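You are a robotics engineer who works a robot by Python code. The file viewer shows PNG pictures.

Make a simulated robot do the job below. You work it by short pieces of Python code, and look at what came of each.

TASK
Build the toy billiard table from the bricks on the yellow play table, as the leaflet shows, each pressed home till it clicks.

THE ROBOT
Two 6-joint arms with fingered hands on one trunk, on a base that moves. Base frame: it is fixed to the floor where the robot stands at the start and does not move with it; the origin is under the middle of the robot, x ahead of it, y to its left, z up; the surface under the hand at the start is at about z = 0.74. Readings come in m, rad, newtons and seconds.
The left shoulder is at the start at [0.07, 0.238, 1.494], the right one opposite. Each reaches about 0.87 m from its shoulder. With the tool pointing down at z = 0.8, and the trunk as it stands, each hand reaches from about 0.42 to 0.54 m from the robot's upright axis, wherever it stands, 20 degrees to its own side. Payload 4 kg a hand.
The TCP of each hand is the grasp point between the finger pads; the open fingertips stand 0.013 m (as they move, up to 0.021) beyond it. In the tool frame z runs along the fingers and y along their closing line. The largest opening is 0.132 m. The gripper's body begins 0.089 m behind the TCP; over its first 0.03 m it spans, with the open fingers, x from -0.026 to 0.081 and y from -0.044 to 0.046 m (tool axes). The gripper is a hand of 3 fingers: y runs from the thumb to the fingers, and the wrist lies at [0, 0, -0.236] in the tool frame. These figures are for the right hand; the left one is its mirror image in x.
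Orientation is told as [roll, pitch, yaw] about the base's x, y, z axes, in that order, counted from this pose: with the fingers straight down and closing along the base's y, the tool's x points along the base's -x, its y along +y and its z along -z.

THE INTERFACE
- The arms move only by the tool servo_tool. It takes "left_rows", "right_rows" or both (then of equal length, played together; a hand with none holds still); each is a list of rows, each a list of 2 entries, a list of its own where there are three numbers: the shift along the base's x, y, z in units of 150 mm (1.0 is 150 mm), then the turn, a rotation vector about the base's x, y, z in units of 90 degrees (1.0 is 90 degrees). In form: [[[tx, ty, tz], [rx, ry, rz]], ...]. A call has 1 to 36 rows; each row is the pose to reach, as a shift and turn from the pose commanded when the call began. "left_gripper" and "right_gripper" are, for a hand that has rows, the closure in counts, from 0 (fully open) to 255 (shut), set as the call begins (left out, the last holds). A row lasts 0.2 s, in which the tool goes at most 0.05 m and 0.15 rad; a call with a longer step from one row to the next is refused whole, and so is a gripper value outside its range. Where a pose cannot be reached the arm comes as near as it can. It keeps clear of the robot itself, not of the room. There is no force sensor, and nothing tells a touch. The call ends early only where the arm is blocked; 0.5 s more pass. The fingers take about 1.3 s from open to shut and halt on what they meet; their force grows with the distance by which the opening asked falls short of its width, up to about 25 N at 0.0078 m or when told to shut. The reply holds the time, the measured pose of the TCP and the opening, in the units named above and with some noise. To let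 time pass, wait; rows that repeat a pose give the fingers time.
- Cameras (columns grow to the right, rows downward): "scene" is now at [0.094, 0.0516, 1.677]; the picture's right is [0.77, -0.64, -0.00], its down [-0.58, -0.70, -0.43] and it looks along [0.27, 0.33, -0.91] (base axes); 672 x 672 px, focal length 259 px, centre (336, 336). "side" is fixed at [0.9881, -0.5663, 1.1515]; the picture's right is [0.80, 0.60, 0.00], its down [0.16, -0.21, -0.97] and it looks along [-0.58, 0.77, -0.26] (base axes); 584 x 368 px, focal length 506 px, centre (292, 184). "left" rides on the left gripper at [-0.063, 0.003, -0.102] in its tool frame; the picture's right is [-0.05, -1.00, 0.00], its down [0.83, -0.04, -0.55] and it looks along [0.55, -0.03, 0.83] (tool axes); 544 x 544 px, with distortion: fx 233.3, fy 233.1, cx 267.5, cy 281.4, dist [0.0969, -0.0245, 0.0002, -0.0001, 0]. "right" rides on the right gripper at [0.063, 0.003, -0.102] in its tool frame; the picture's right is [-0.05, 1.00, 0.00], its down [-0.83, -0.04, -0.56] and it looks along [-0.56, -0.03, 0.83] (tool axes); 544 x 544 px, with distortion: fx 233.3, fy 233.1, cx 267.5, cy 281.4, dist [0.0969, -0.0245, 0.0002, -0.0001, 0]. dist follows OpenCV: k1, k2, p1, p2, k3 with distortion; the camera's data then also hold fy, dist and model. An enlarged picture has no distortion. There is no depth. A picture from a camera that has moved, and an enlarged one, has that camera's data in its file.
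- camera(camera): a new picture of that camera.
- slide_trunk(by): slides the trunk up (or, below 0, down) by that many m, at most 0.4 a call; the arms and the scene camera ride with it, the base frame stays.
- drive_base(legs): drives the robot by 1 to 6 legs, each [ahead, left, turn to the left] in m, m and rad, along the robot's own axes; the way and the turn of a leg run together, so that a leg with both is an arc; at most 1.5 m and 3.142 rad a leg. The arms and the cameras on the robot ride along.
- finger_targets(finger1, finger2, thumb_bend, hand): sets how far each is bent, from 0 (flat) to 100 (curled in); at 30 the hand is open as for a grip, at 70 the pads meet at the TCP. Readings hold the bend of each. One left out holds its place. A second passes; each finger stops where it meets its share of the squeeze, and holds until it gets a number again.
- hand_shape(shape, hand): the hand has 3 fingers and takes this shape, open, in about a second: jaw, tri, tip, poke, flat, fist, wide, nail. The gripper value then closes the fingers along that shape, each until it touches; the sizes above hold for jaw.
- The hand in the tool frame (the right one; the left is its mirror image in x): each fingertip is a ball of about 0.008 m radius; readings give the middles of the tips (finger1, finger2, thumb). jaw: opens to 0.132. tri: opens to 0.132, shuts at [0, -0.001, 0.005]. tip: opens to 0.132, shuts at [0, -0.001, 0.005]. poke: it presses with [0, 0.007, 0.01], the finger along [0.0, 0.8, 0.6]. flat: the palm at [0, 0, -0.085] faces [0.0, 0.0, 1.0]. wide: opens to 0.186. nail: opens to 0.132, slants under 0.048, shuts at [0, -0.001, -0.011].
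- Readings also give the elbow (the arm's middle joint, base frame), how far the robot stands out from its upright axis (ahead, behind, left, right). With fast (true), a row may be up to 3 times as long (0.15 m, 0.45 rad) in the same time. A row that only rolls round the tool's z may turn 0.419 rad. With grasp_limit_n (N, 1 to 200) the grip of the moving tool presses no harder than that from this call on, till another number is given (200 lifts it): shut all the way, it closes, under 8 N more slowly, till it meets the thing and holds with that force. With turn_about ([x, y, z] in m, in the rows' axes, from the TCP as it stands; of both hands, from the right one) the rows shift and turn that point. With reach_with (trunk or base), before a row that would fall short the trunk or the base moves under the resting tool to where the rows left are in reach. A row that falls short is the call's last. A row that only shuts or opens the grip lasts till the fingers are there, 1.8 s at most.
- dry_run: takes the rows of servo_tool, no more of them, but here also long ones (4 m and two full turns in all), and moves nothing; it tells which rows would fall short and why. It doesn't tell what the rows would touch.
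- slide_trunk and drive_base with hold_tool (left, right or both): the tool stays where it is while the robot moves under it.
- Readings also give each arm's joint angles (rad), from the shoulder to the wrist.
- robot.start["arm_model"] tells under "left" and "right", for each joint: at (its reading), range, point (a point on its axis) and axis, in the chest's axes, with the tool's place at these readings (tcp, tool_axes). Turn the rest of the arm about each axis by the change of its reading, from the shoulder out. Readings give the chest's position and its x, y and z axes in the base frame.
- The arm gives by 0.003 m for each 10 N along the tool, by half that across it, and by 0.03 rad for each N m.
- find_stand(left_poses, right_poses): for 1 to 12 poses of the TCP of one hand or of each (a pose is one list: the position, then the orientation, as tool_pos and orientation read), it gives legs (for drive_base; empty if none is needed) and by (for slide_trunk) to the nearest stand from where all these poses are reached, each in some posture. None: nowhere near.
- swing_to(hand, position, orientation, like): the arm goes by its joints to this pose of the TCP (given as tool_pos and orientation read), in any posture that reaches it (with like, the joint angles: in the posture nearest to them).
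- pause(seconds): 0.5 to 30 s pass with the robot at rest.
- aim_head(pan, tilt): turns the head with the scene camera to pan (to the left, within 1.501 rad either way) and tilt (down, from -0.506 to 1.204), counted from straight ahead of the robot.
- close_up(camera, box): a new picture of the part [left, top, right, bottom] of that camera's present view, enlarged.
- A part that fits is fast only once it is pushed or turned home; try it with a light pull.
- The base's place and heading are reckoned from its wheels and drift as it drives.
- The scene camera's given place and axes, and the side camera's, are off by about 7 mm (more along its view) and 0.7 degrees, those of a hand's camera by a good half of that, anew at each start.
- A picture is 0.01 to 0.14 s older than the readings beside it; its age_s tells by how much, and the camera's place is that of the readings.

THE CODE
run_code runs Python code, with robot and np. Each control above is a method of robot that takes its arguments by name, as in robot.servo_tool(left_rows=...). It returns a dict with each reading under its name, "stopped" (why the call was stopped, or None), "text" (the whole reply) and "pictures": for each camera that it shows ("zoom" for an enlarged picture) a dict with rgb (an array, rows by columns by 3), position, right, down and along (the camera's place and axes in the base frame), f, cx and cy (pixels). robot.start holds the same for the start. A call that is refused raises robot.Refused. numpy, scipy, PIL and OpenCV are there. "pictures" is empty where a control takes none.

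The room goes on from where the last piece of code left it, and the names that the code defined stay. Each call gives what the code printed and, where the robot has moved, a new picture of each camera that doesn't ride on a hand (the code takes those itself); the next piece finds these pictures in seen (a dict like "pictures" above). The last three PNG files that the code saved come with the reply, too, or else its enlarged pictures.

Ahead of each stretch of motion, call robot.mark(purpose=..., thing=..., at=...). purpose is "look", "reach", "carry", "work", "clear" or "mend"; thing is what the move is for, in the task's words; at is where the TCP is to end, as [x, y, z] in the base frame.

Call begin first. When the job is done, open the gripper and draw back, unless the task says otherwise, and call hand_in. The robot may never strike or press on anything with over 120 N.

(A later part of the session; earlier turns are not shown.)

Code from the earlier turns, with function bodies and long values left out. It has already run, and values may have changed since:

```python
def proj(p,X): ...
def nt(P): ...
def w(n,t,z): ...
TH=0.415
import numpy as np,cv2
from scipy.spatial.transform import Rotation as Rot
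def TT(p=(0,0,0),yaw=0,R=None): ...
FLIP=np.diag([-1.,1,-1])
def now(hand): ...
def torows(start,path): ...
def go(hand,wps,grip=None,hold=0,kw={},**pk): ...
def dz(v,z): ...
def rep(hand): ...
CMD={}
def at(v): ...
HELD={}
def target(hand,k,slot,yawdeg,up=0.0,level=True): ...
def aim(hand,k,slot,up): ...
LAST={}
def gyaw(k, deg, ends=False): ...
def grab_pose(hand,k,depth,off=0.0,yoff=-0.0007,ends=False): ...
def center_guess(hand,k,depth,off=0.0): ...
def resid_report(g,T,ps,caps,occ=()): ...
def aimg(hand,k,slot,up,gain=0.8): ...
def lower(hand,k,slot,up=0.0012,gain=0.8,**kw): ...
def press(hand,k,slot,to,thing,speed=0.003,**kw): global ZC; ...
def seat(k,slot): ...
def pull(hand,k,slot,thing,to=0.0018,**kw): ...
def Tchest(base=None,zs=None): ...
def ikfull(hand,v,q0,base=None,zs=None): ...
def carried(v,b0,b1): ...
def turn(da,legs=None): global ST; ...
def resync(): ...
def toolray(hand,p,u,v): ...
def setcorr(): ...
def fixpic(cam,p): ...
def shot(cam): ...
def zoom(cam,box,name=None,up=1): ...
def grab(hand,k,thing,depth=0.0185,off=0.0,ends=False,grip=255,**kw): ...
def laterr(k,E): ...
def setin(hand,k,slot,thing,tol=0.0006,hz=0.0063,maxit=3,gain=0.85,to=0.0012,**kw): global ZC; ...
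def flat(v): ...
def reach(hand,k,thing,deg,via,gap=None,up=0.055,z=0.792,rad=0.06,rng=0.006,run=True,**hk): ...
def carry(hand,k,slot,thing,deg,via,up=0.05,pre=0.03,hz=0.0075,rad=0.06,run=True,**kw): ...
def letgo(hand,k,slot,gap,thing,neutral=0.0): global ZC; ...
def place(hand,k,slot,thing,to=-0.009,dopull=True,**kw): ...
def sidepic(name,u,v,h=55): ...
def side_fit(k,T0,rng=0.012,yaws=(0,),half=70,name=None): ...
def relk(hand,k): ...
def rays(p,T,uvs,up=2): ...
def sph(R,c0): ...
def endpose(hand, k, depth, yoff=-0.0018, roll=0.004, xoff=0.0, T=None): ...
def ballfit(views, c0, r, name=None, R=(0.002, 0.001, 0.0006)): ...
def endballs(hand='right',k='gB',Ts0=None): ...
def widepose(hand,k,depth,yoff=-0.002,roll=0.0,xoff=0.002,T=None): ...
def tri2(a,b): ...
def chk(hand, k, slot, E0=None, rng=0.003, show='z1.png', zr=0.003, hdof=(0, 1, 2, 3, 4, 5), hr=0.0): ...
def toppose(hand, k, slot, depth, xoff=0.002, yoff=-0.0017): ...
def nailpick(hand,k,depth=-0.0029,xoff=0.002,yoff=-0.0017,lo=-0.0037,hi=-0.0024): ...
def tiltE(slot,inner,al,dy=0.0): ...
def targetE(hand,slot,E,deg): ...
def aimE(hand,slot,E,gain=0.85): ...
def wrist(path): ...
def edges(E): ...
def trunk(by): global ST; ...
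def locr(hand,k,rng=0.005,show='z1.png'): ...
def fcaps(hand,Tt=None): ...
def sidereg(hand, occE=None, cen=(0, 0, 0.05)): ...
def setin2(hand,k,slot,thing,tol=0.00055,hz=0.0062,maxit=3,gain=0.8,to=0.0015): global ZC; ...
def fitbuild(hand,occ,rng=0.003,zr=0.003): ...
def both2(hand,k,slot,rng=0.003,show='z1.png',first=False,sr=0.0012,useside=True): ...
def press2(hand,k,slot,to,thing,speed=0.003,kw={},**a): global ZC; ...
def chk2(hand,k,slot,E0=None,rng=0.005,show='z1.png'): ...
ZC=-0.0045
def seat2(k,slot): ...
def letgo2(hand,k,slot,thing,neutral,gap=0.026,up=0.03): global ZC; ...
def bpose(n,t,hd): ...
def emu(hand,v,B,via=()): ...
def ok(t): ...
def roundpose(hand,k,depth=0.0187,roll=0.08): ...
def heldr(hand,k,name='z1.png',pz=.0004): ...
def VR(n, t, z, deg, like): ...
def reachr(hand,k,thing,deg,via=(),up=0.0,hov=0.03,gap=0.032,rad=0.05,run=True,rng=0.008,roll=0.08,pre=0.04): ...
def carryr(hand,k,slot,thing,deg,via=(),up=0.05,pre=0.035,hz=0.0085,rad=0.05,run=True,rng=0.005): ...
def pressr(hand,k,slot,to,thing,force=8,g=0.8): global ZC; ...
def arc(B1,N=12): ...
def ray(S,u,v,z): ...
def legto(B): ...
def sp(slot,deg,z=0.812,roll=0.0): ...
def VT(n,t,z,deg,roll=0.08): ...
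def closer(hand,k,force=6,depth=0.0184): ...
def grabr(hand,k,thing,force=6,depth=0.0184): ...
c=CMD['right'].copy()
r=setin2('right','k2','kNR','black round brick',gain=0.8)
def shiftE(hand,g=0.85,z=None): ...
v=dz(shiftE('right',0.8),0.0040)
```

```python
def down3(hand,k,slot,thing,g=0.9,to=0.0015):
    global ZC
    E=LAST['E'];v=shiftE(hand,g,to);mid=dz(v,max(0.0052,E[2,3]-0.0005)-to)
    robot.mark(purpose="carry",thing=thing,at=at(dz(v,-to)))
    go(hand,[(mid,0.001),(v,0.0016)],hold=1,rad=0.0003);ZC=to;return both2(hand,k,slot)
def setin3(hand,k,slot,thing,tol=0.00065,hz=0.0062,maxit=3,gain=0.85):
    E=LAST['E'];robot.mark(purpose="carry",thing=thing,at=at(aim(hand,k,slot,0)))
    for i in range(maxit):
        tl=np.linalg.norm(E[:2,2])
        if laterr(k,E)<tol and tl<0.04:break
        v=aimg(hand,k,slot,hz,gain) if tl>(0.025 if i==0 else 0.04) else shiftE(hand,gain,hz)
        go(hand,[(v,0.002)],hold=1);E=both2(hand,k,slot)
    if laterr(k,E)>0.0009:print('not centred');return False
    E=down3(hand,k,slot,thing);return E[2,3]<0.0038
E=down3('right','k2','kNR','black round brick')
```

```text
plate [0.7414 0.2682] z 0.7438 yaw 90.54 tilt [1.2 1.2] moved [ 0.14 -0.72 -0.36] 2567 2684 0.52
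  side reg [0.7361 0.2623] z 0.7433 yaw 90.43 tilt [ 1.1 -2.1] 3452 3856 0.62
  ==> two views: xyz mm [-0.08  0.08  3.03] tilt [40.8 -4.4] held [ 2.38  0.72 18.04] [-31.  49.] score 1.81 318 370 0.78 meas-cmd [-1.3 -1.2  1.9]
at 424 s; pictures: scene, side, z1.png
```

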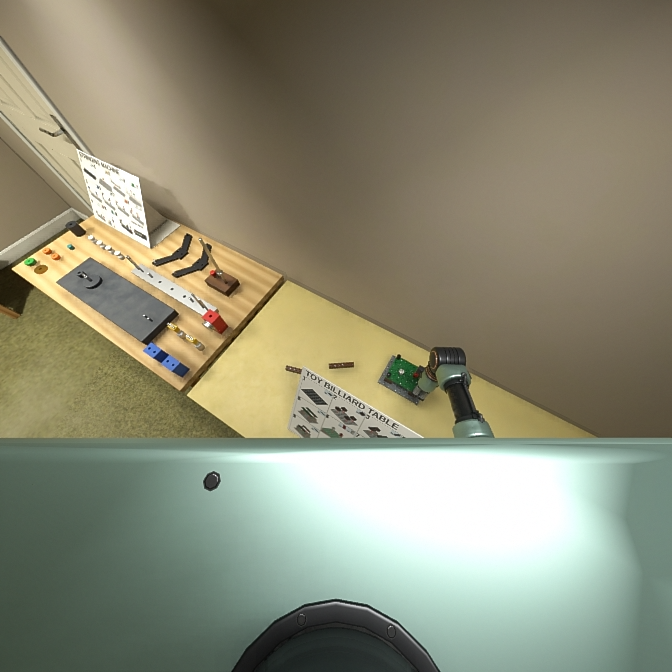

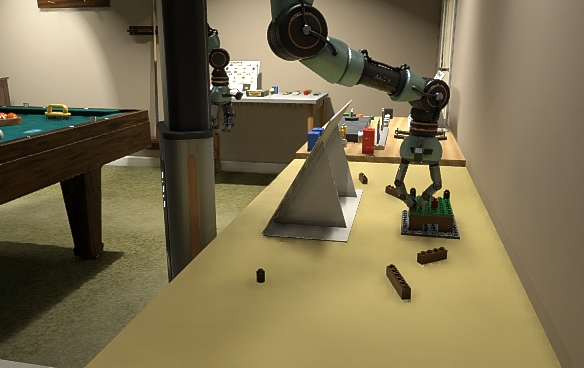

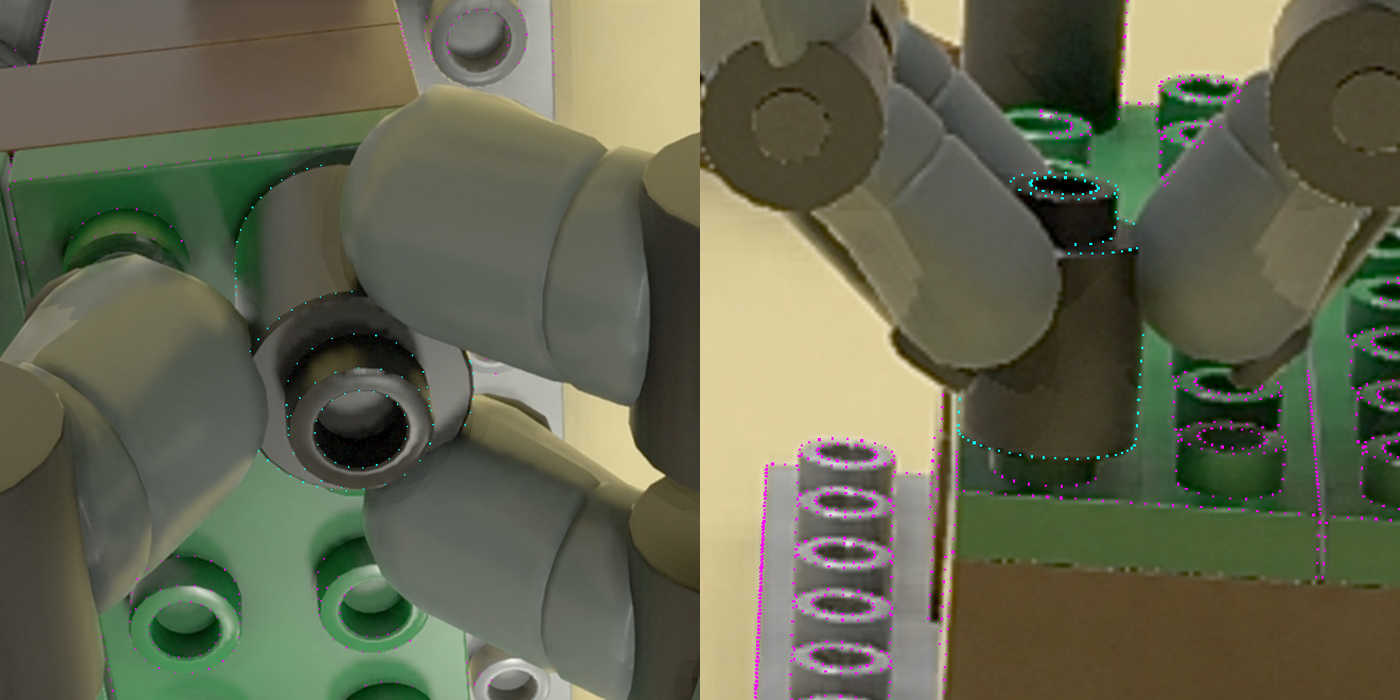

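```python
E=pressr('right','k2','kNR',-0.006,'black round brick')
```

```text
plate [0.7421 0.2677] z 0.7434 yaw 90.54 tilt [0.4 0.9] moved [ 0.78 -0.16 -0.37] 2501 2608 0.49
  side reg [0.7361 0.2624] z 0.7433 yaw 90.43 tilt [ 0.9 -2.3] 3366 3740 0.61
  ==> two views: xyz mm [-0.2  -0.05 -0.71] tilt [25.7  3.2] held [ 1.96  0.95 17.  ] [-15.  52.] score 1.59 319 358 1.19 meas-cmd [-0.3 -1.3  4.2]
  seat z -0.03 mm 67 1.14 |  seat z -0.10 mm 49 1.09 |
right nt [0.705 0.213] z 0.8109 yaw 88.0 meas-cmd mm [-0.29 -1.33  4.17] mrad [-8.4 -1.1  0.7] gap 0.0073 tips [[0.0122, 0.0105, 0.0057], [-0.0122, 0.0097, 0.0039], [-0.0007, -0.0126, 0.0047]] q [-0.075, 0.101, 0.0, 1.326, 0.124, -1.3, -2.58] zs 1.4931
at 425 s; pictures: scene, side, z1.png
```

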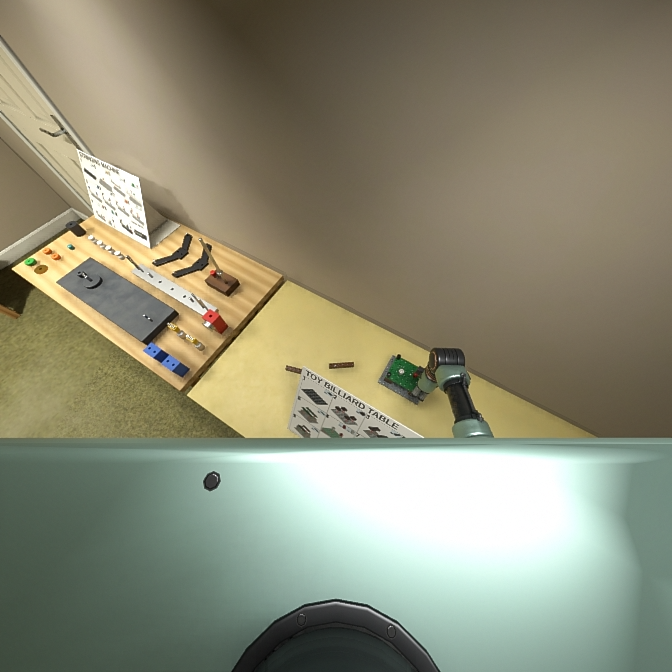

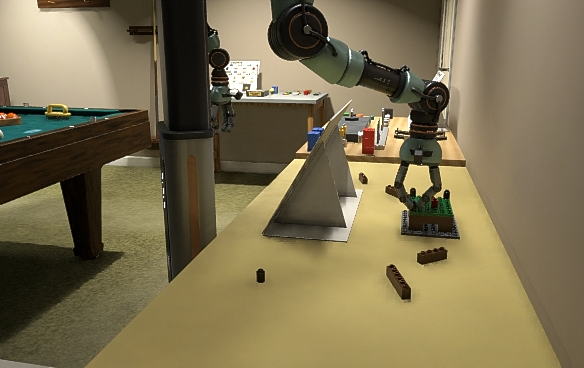

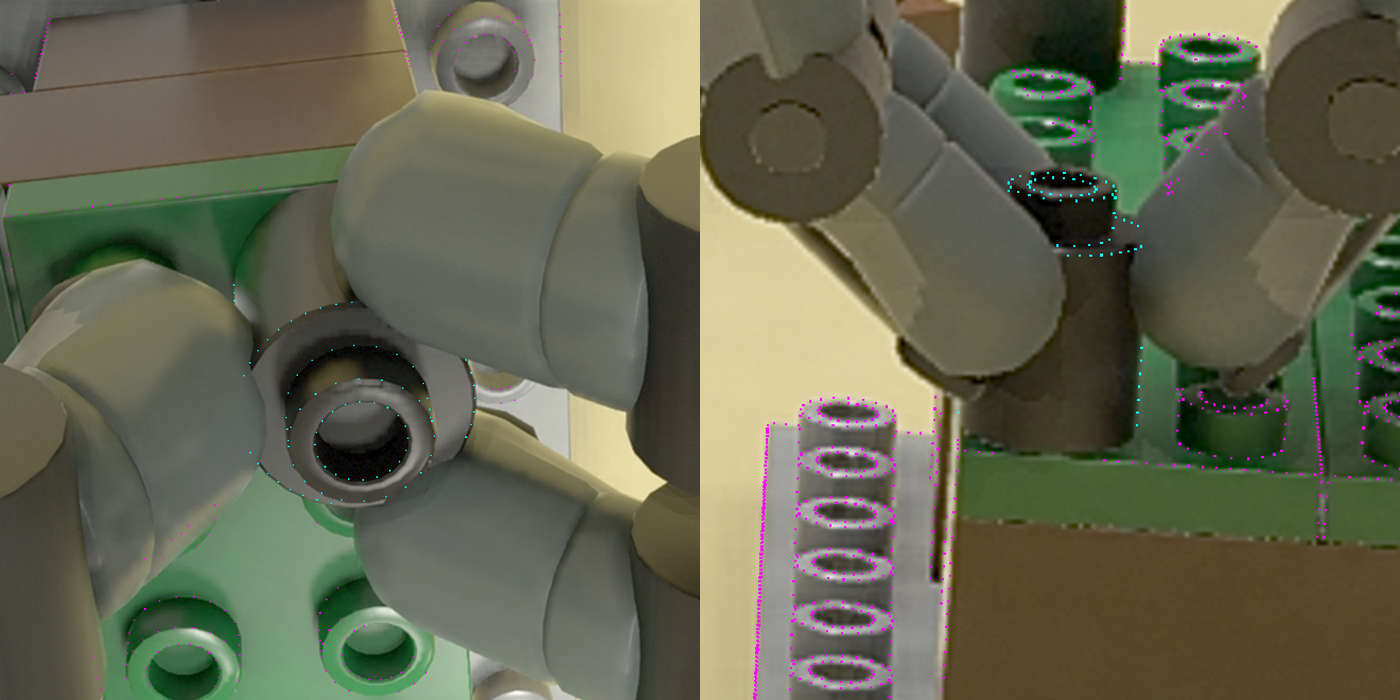

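```python
E=press2('right','k2','kNR',0.0014,'black round brick',speed=0.004,sr=0.002);seat2('k2','kNR');rep('right')
```

```text
plate [0.7407 0.2692] z 0.7443 yaw 90.25 tilt [9.2 2. ] moved [-1.82  0.82  0.85] 2518 2627 0.5
  side reg [0.7355 0.2623] z 0.7436 yaw 90.25 tilt [ 5.9 -2.3] 3351 3766 0.61
  ==> two views: xyz mm [-0.31  0.03 -0.06] tilt [16.4  0.7] held [ 2.    0.99 17.61] [-10.  45.] score 1.79 327 379 0.99 meas-cmd [-2.  -0.3 -0.7]
  seat z -0.04 mm 62 0.89 |  seat z 0.02 mm 47 1.02 |
right nt [0.703 0.215] z 0.8134 yaw 87.9 meas-cmd mm [-1.95 -0.27 -0.71] mrad [-4.3 -3.  -1. ] gap 0.0071 tips [[0.0122, 0.0105, 0.0057], [-0.0122, 0.0097, 0.0039], [-0.0007, -0.0126, 0.0047]] q [-0.082, 0.103, 0.0, 1.344, 0.127, -1.312, -2.578] zs 1.4937
at 426 s; pictures: scene, side, z1.png
```

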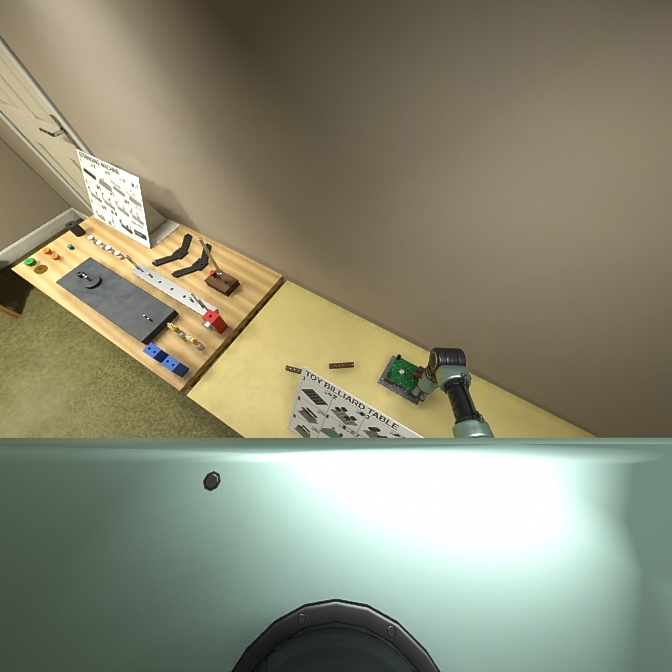

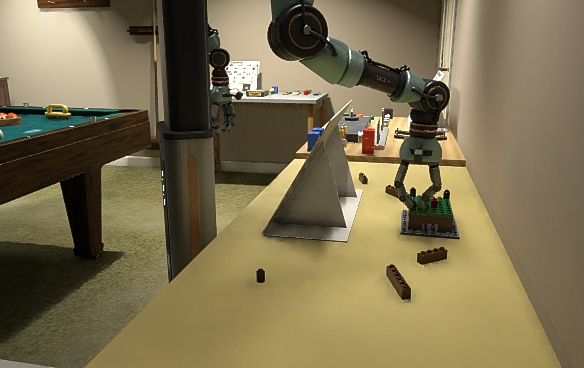

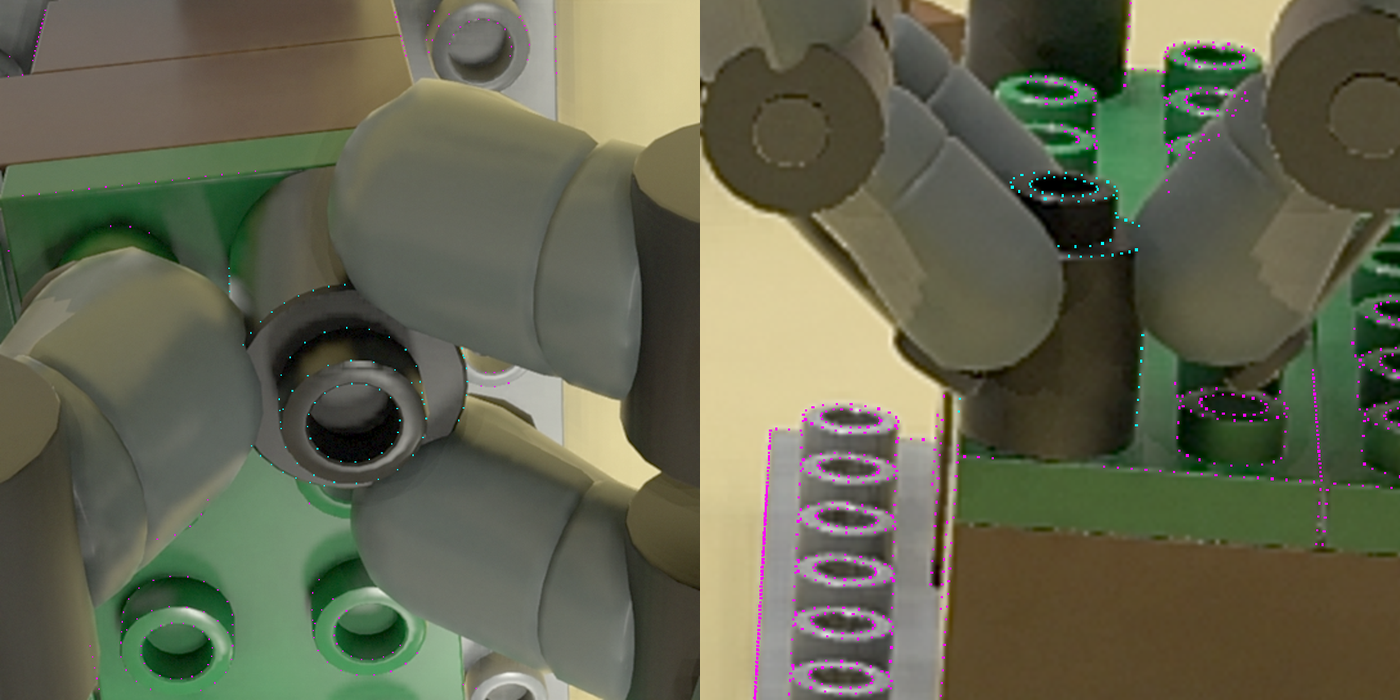

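```python
letgo2('right','k2','kNR','black round brick',neutral=-0.0002,gap=0.03,up=0.025);rep('right')
p=reachr('right','k1','black round brick',0,via=[VT(0.69,0.06,0.845,58),VT(0.58,-0.04,0.835,30)],run=False,rad=0.07,pre=0.028)
print(np.round([np.r_[nt(x[:3]),x[2:5],np.degrees(x[5]-TH)] for x in p],3))
```

```text
right nt [0.703 0.215] z 0.8376 yaw 88.0 meas-cmd mm [-2.76 -0.68  0.03] mrad [-5.6 -0.4 -0.4] gap 0.0319 tips [[0.0123, 0.0238, 0.0062], [-0.0118, 0.0242, 0.0049], [-0.0002, -0.0248, 0.0032]] q [-0.112, 0.108, 0.0, 1.454, 0.131, -1.393, -2.564] zs 1.4938
check right rows 15 ik err 0.000 arm clr 0.069 hand clr 0.091 qmin [-1.1   0.15  1.45] qmax [-0.12  0.68  1.67]
every row is in reach
right fingertips at the last pose, as now bent (base frame): [[0.424, 0.096, 0.759], [0.446, 0.106, 0.759], [0.454, 0.056, 0.756]]
[[ 0.704  0.199  0.838  0.059  0.011 84.988]
 [ 0.701  0.168  0.84   0.064  0.008 78.964]
 [ 0.697  0.129  0.842  0.07   0.005 71.434]
 [ 0.69   0.092  0.843  0.075  0.003 63.902]
 [ 0.675  0.058  0.843  0.078  0.001 56.365]
 [ 0.653  0.028  0.842  0.08   0.    48.827]
 [ 0.625  0.001  0.839  0.08   0.    41.437]
 [ 0.595 -0.024  0.836  0.08   0.    34.027]
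 [ 0.563 -0.045  0.833  0.08   0.    26.532]
 [ 0.529 -0.064  0.83   0.08   0.    19.008]
 [ 0.494 -0.081  0.826  0.08   0.    11.497]
 [ 0.459 -0.098  0.822  0.08   0.     3.986]
 [ 0.44  -0.106  0.81   0.08   0.     0.021]
 [ 0.44  -0.106  0.798  0.08   0.     0.   ]
 [ 0.44  -0.106  0.792  0.08   0.     0.   ]]
at 429 s; pictures: scene, side
```

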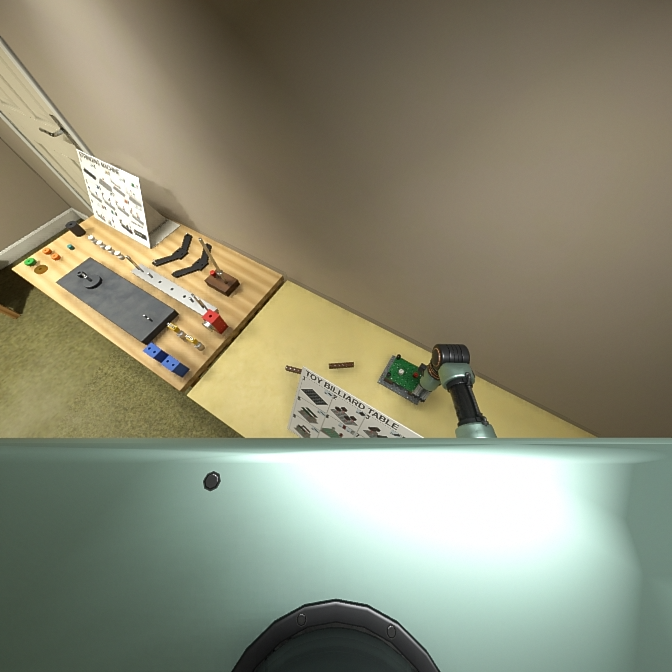

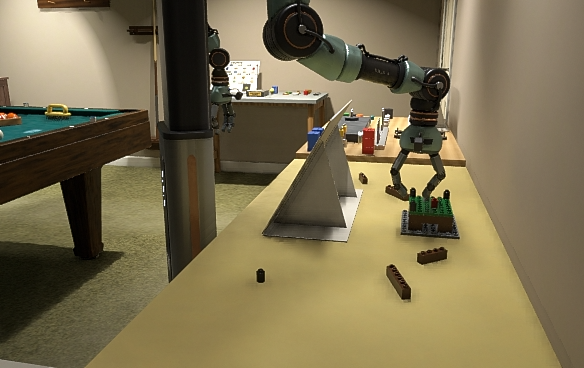

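```python
reachr('right','k1','black round brick',0,via=[VT(0.69,0.06,0.845,58),VT(0.58,-0.04,0.835,30)],rad=0.07,pre=0.028)
```

```text
check right rows 15 ik err 0.000 arm clr 0.069 hand clr 0.091 qmin [-1.1   0.15  1.45] qmax [-0.12  0.68  1.67]
None
right nt [ 0.44  -0.105] z 0.7925 yaw 0.1 meas-cmd mm [-0.51  1.32  0.26] mrad [-3.9 -8.1  2.4] gap 0.0338 tips [[0.012, 0.0243, 0.0047], [-0.0121, 0.0257, 0.0041], [-0.0003, -0.0262, 0.0036]] q [-1.037, 0.497, 0.0, 1.457, 0.78, -0.407, -1.297] zs 1.4946
k1 [ 0.4347 -0.1049] z 0.7436 yaw -23.78 tilt [0. 0.] moved [-2.8 -1.5  0. ] 2.51 {'n': 153, 'N': 156, 'sg': 1.05, 'sd': [0.03, 0.03, 0.0, 0.0, 0.0, 0.0]}
  part in tool: mm [ 5.67 -3.56 48.71] up mrad [-8.1 76. ] yaw -23.88
at 433 s; pictures: scene, side, z1.png
```

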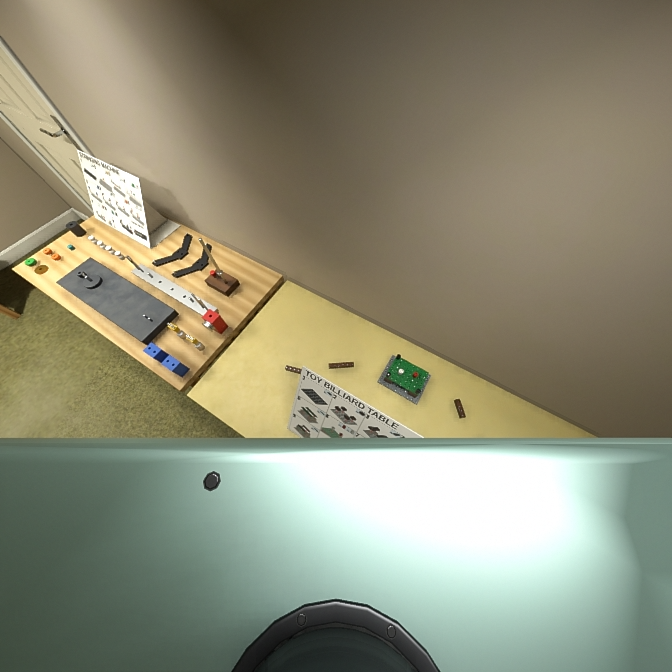

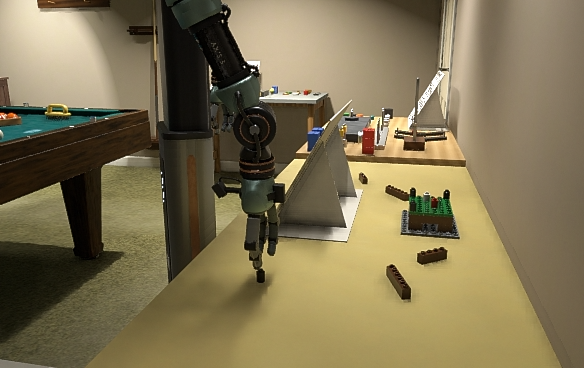

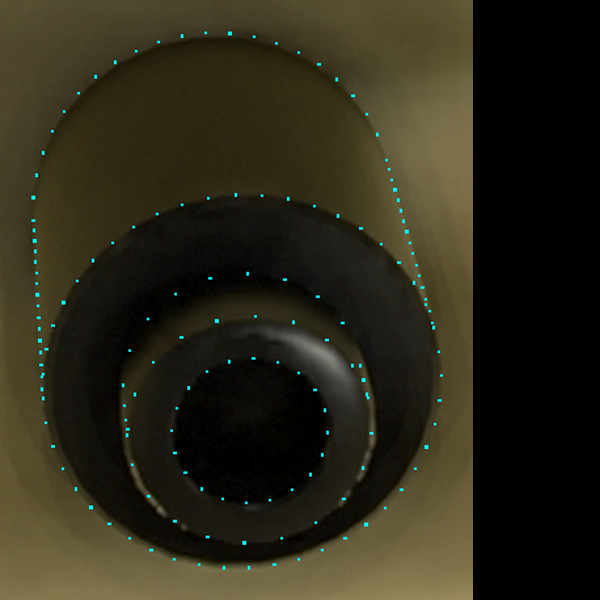

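```python
grabr('right','k1','black round brick',force=6,depth=0.0184)
Hm=HELD['right'].copy()
HELD['right']=TT([0.0018,Hm[1,3]+0.0003,Hm[2,3]+0.0003],R=Rot.from_rotvec([0.063,0,0]).as_matrix()@FLIP)
c=CMD['right'].copy()
via=[(dz(c,0.012),0.007),(dz(c,0.05),0.022),(0.60,-0.045,0.83,-32),(0.73,0.07,0.84,-62)]
p=carryr('right','k1','kFR','black round brick',-89,via=via,up=0,pre=0.022,rad=0.05,run=False)
```

```text
k1 [ 0.4351 -0.1045] z 0.7436 yaw -23.78 tilt [0. 0.] moved [0.2 0.6 0. ] 2.45 {'n': 152, 'N': 156, 'sg': 0.94, 'sd': [0.03, 0.02, 0.0, 0.0, 0.0, 0.0]}
  part in tool: mm [ 0.87  0.43 18.21] up mrad [ 2.8 80.8] yaw -23.74
right nt [ 0.436 -0.106] z 0.7619 yaw 0.1 meas-cmd mm [-1.37  1.31  0.24] mrad [-3.4 -4.9  1.1] gap 0.0064 tips [[0.0126, 0.0098, 0.0052], [-0.0112, 0.0141, 0.0042], [0.0004, -0.0102, 0.0036]] q [-0.93, 0.44, 0.0, 1.295, 0.902, -0.398, -1.497] zs 1.4946
in hand [ 0.86  1.92 18.28] [-35.  84.] 1.95 {'n': 77, 'N': 80, 'sg': 1.04, 'sd': [0.22, 0.15, 0.19, 7.14, 8.86, 0.0]}
check right rows 20 ik err 0.000 arm clr 0.083 hand clr 0.093 qmin [-1.08  0.15  1.22] qmax [0.04 0.67 1.64]
every row is in reach
right fingertips at the last pose, as now bent (base frame): [[0.63, 0.521, 0.817], [0.643, 0.501, 0.818], [0.617, 0.502, 0.817]]
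[[  0.437  -0.108   0.764   0.084   0.008   0.   ]
 [  0.437  -0.108   0.77    0.084   0.008   0.   ]
 [  0.437  -0.108   0.785   0.084   0.008   0.   ]
 [  0.44   -0.107   0.807   0.084   0.008  -0.619]
 [  0.471  -0.095   0.816   0.08    0.006  -6.747]
 [  0.506  -0.081   0.819   0.075   0.005 -13.676]
 [  0.542  -0.067   0.823   0.07    0.003 -20.605]
 [  0.577  -0.053   0.827   0.066   0.001 -27.535]
 [  0.61   -0.034   0.831   0.064   0.    -34.409]
 [  0.639  -0.01    0.833   0.063   0.    -41.099]
 [  0.668   0.015   0.835   0.063   0.    -47.677]
 [  0.696   0.04    0.837   0.063   0.    -54.26 ]
 [  0.721   0.069   0.839   0.063   0.    -61.074]
 [  0.74    0.102   0.841   0.063   0.    -68.057]
 [  0.753   0.138   0.842   0.063   0.    -74.966]
 [  0.765   0.174   0.843   0.063   0.    -81.856]
 [  0.776   0.208   0.842   0.063   0.    -88.295]
 [  0.778   0.212   0.832   0.063   0.    -89.   ]
 [  0.778   0.212   0.825   0.063   0.    -89.   ]
 [  0.778   0.212   0.822   0.063   0.    -89.   ]]
at 436 s; pictures: scene, side, z1.png
```

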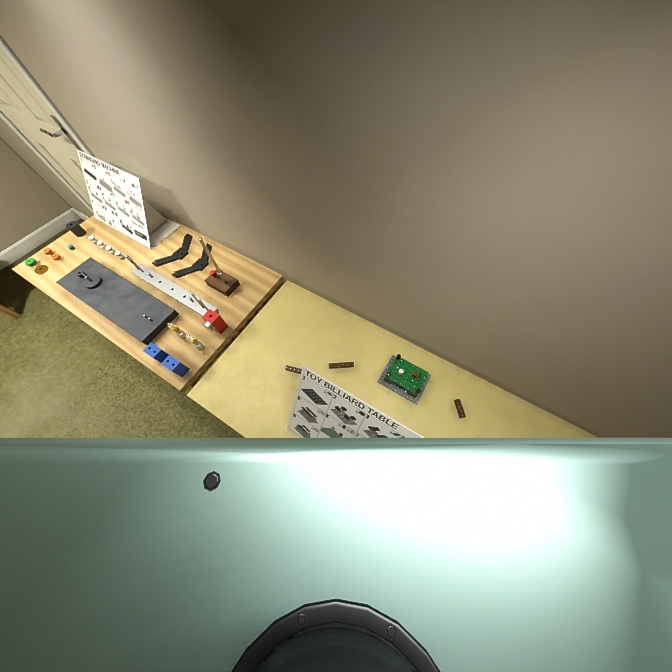

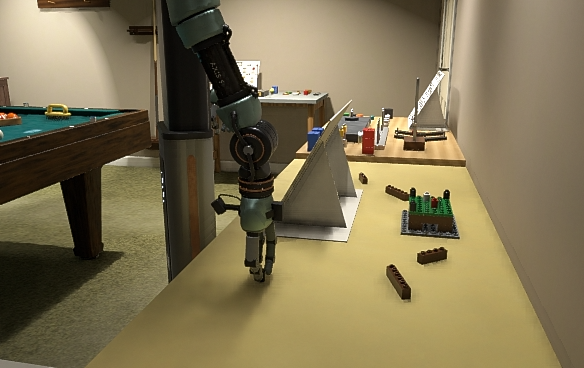

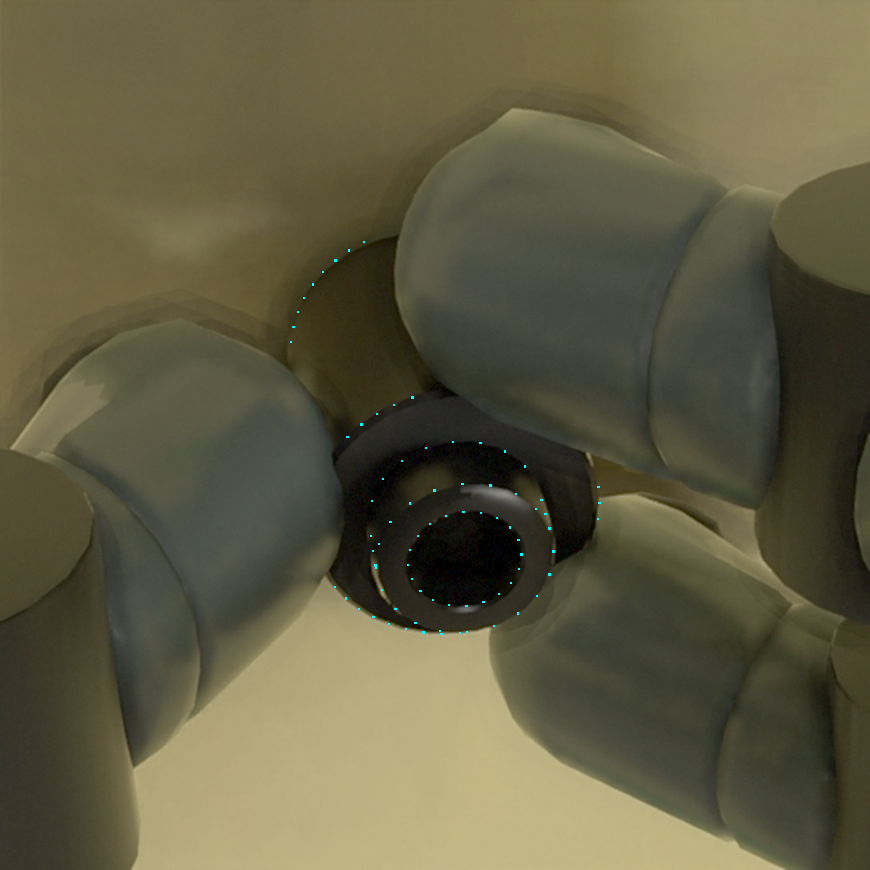

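```python
HELD['right']=Hm.copy();c=CMD['right'].copy();robot.mark(purpose="carry",thing="black round brick",at=at(target('right','k1','kFR',-89,0)))
go('right',[(dz(c,0.014),0.007)]);rep('right');s=heldr('right','k1')
u,v=proj(shot('side'),now('right')[:3,3]+w(-0.0055,-0.0065,-0.004))[0];sidepic('z2.png',u,v,35)
```

```text
right nt [ 0.436 -0.108] z 0.7752 yaw 0.1 meas-cmd mm [-0.46  0.27 -0.42] mrad [-4. -4.  2.] gap 0.0064 tips [[0.0126, 0.0098, 0.0052], [-0.0112, 0.0141, 0.0042], [0.0004, -0.0102, 0.0036]] q [-0.977, 0.466, 0.0, 1.367, 0.859, -0.407, -1.419] zs 1.4946
in hand [ 0.82  1.83 18.3 ] [-34.  85.] 2.95 {'n': 80, 'N': 81, 'sg': 1.03, 'sd': [0.26, 0.14, 0.3, 6.27, 8.65, 0.0]}
at 438 s; pictures: scene, side, z1.png, z2.png
```

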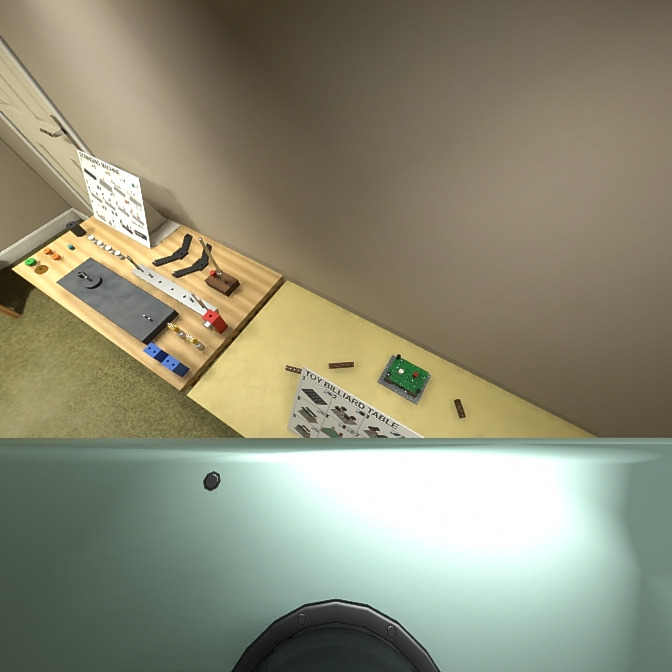

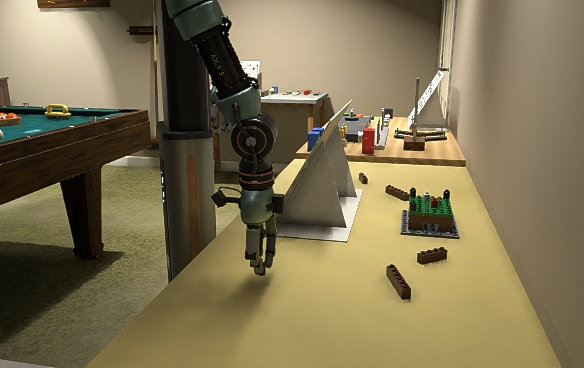

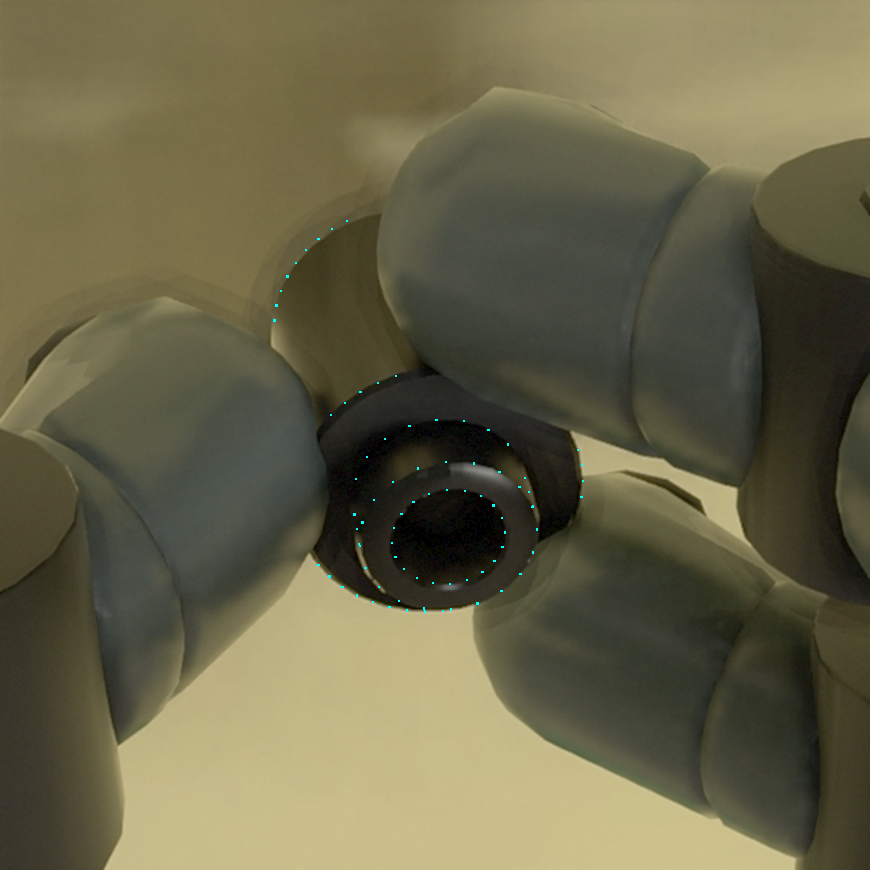

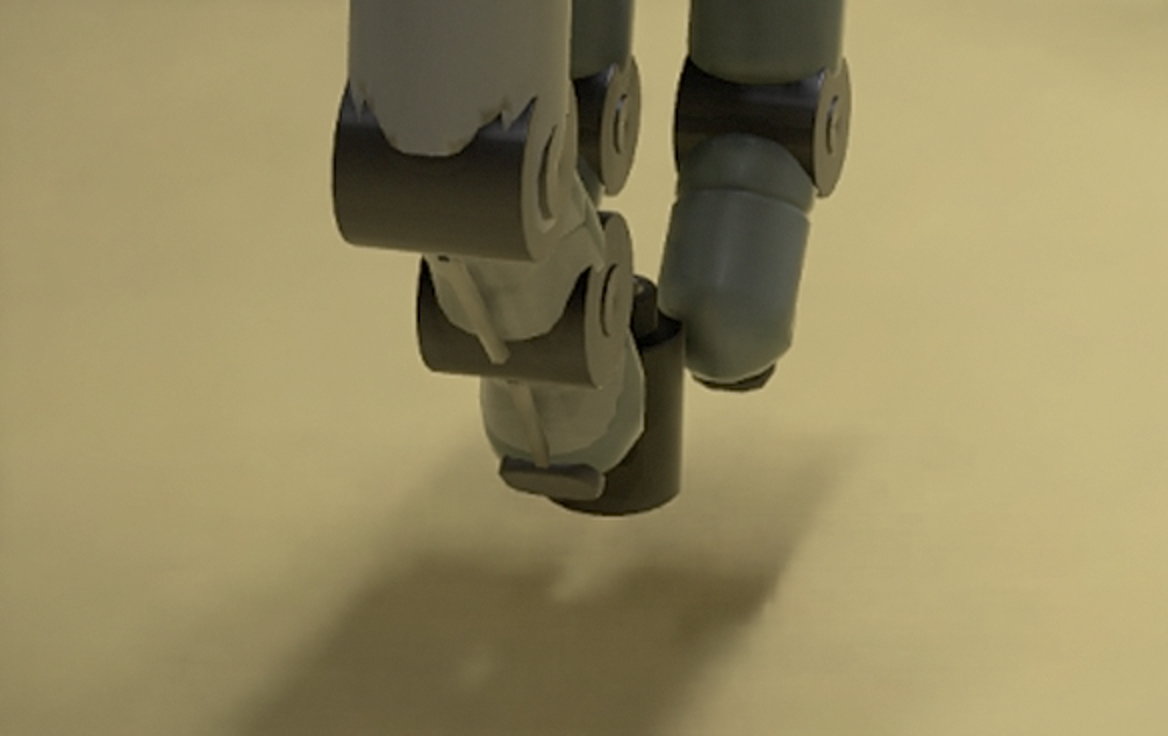

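```python
c=CMD['right'].copy()
via=[(dz(c,0.036),0.022),(0.60,-0.045,0.83,-32),(0.735,0.07,0.842,-62)]
p=carryr('right','k1','kFR','black round brick',-89,via=via,up=0,pre=0.024,rad=0.05,run=False)
txt=robot.dry_run(right_rows=torows(c,p))['text']
if txt.startswith('every'):E=carryr('right','k1','kFR','black round brick',-89,via=via,up=0,pre=0.024,rad=0.05,rng=0.007)
```

```text
check right rows 18 ik err 0.000 arm clr 0.080 hand clr 0.087 qmin [-1.07  0.13  1.22] qmax [0.04 0.66 1.65]
every row is in reach
right fingertips at the last pose, as now bent (base frame): [[0.629, 0.523, 0.817], [0.643, 0.503, 0.818], [0.616, 0.503, 0.817]]
[[  0.437  -0.108   0.784   0.084   0.008   0.   ]
 [  0.437  -0.108   0.802   0.084   0.008  -0.155]
 [  0.465  -0.097   0.815   0.084   0.001  -5.519]
 [  0.501  -0.083   0.819   0.085  -0.009 -12.675]
 [  0.538  -0.069   0.823   0.085  -0.018 -19.832]
 [  0.574  -0.054   0.827   0.085  -0.027 -26.977]
 [  0.608  -0.035   0.831   0.086  -0.033 -34.009]
 [  0.64   -0.011   0.834   0.086  -0.034 -40.797]
 [  0.669   0.014   0.836   0.086  -0.034 -47.443]
 [  0.699   0.04    0.839   0.086  -0.034 -54.091]
 [  0.726   0.069   0.841   0.086  -0.034 -61.036]
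 [  0.744   0.103   0.843   0.086  -0.034 -68.239]
 [  0.756   0.141   0.844   0.086  -0.034 -75.373]
 [  0.767   0.179   0.845   0.086  -0.034 -82.49 ]
 [  0.777   0.211   0.842   0.086  -0.034 -88.568]
 [  0.778   0.213   0.832   0.086  -0.034 -89.   ]
 [  0.778   0.213   0.825   0.086  -0.034 -89.   ]
 [  0.778   0.213   0.821   0.086  -0.034 -89.   ]]
check right rows 18 ik err 0.000 arm clr 0.080 hand clr 0.087 qmin [-1.07  0.13  1.22] qmax [0.04 0.66 1.65]
None
right nt [0.778 0.213] z 0.8225 yaw -88.8 meas-cmd mm [0.08 0.06 1.13] mrad [-1.  -5.8  3.6] gap 0.0066 tips [[0.0122, 0.01, 0.0066], [-0.0112, 0.0141, 0.0042], [-0.0006, -0.0105, 0.0042]] q [0.033, 0.133, 0.0, 1.241, 0.061, -1.22, 0.517] zs 1.4944
plate [0.7399 0.2717] z 0.7442 yaw 90.31 tilt [ 2.  -0.4] moved [-1.75  1.93  0.64] 2751 2846 0.81
  side reg [0.7357 0.2629] z 0.7432 yaw 90.21 tilt [ 0.7 -2.5] 3682 4092 0.64
  ==> two views: xyz mm [-3.59 -0.82  9.1 ] tilt [60.9  9.3] held [-0.2   1.93 18.33] [21. 78.] score 2.02 315 374 1.04 meas-cmd [0.1 0.1 1.1]
at 442 s; pictures: scene, side, z1.png
```

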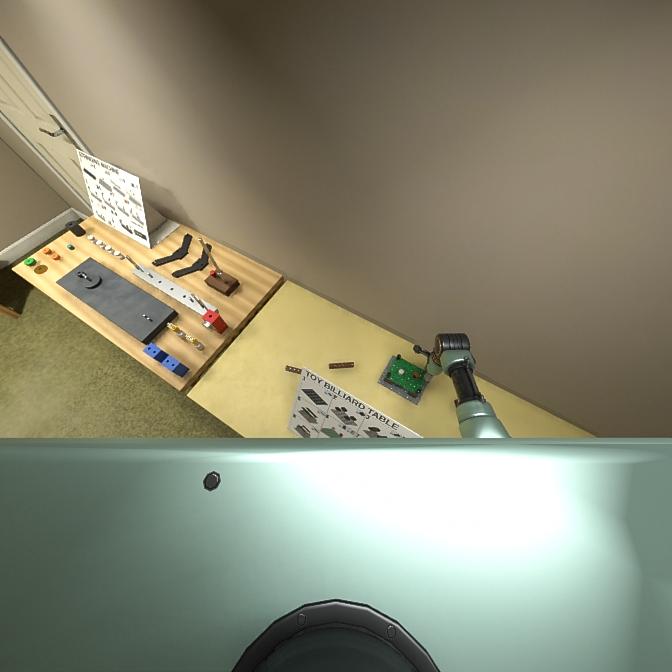

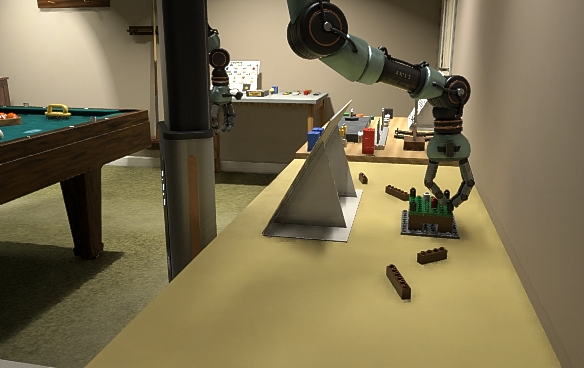

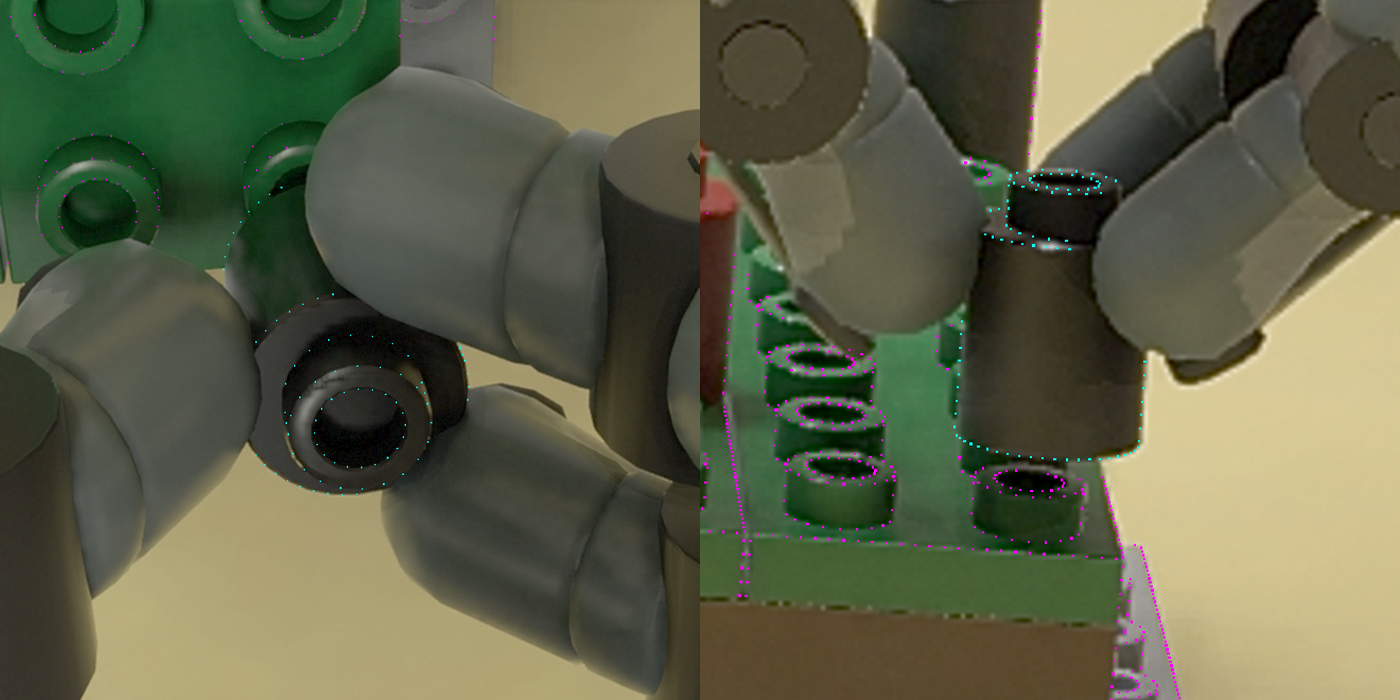

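```python
E=both2('right','k1','kFR');r=setin3('right','k1','kFR','black round brick');print(r,ZC)
```

```text
plate [0.7399 0.2717] z 0.7442 yaw 90.31 tilt [ 2.1 -0.4] moved [-0.01 -0.   -0.02] 2727 2828 0.84
  side reg [0.7357 0.263 ] z 0.7432 yaw 90.22 tilt [ 0.7 -2.5] 3695 4084 0.65
  ==> two views: xyz mm [-3.96 -0.88  9.11] tilt [80.5 12.1] held [-0.58  1.97 18.37] [40. 76.] score 2.09 318 371 1.09 meas-cmd [0.1 0.1 1.1]
plate [0.7405 0.272 ] z 0.7441 yaw 90.31 tilt [ 1.5 -1.4] moved [ 0.44  0.55 -0.09] 2886 2981 0.85
  side reg [0.7357 0.263 ] z 0.7432 yaw 90.22 tilt [ 0.8 -2.4] 3583 3974 0.64
  ==> two views: xyz mm [-0.68  0.63  6.3 ] tilt [-0.2  7.5] held [-0.22  2.07 18.29] [26. 70.] score 2.40 346 380 0.79 meas-cmd [-0.1 -0.2  1. ]
plate [0.7407 0.2723] z 0.7438 yaw 90.30 tilt [ 0.1 -2.2] moved [ 0.03  0.38 -0.3 ] 2883 2986 0.87
  side reg [0.7357 0.2631] z 0.7432 yaw 90.22 tilt [ 0.7 -2.4] 3614 3994 0.64
  ==> two views: xyz mm [-0.08 -0.71  5.78] tilt [-3.4 -1.8] held [-0.25  1.97 18.39] [24. 80.] score 2.28 342 379 0.71 meas-cmd [0.7 0.5 0.4]
plate [0.7399 0.2737] z 0.7435 yaw 90.27 tilt [ 0.8 -0.5] moved [-1.32  0.92 -0.29] 2842 2952 0.87
  side reg [0.7357 0.263 ] z 0.7432 yaw 90.22 tilt [ 0.7 -2.4] 3586 3979 0.65
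  ==> two views: xyz mm [0.8  0.02 6.15] tilt [-30.3  25.5] held [ 0.12  2.41 18.29] [-3. 52.] score 2.09 347 374 0.87 meas-cmd [-1.4  1.7 -0. ]
plate [0.7409 0.2723] z 0.7439 yaw 90.23 tilt [ 0.7 -1.4] moved [ 1.51 -0.9   0.34] 2803 2915 0.85
  side reg [0.7357 0.2629] z 0.7432 yaw 90.22 tilt [ 0.9 -2.3] 3526 3912 0.64
  ==> two views: xyz mm [-0.04  0.62  4.18] tilt [-48.8  34.6] held [ 0.64  2.34 17.55] [-22.  44.] score 2.31 327 366 0.69 meas-cmd [-0.1 -0.1  2.2]
False 0.0015
at 446 s; pictures: scene, side, z1.png
```

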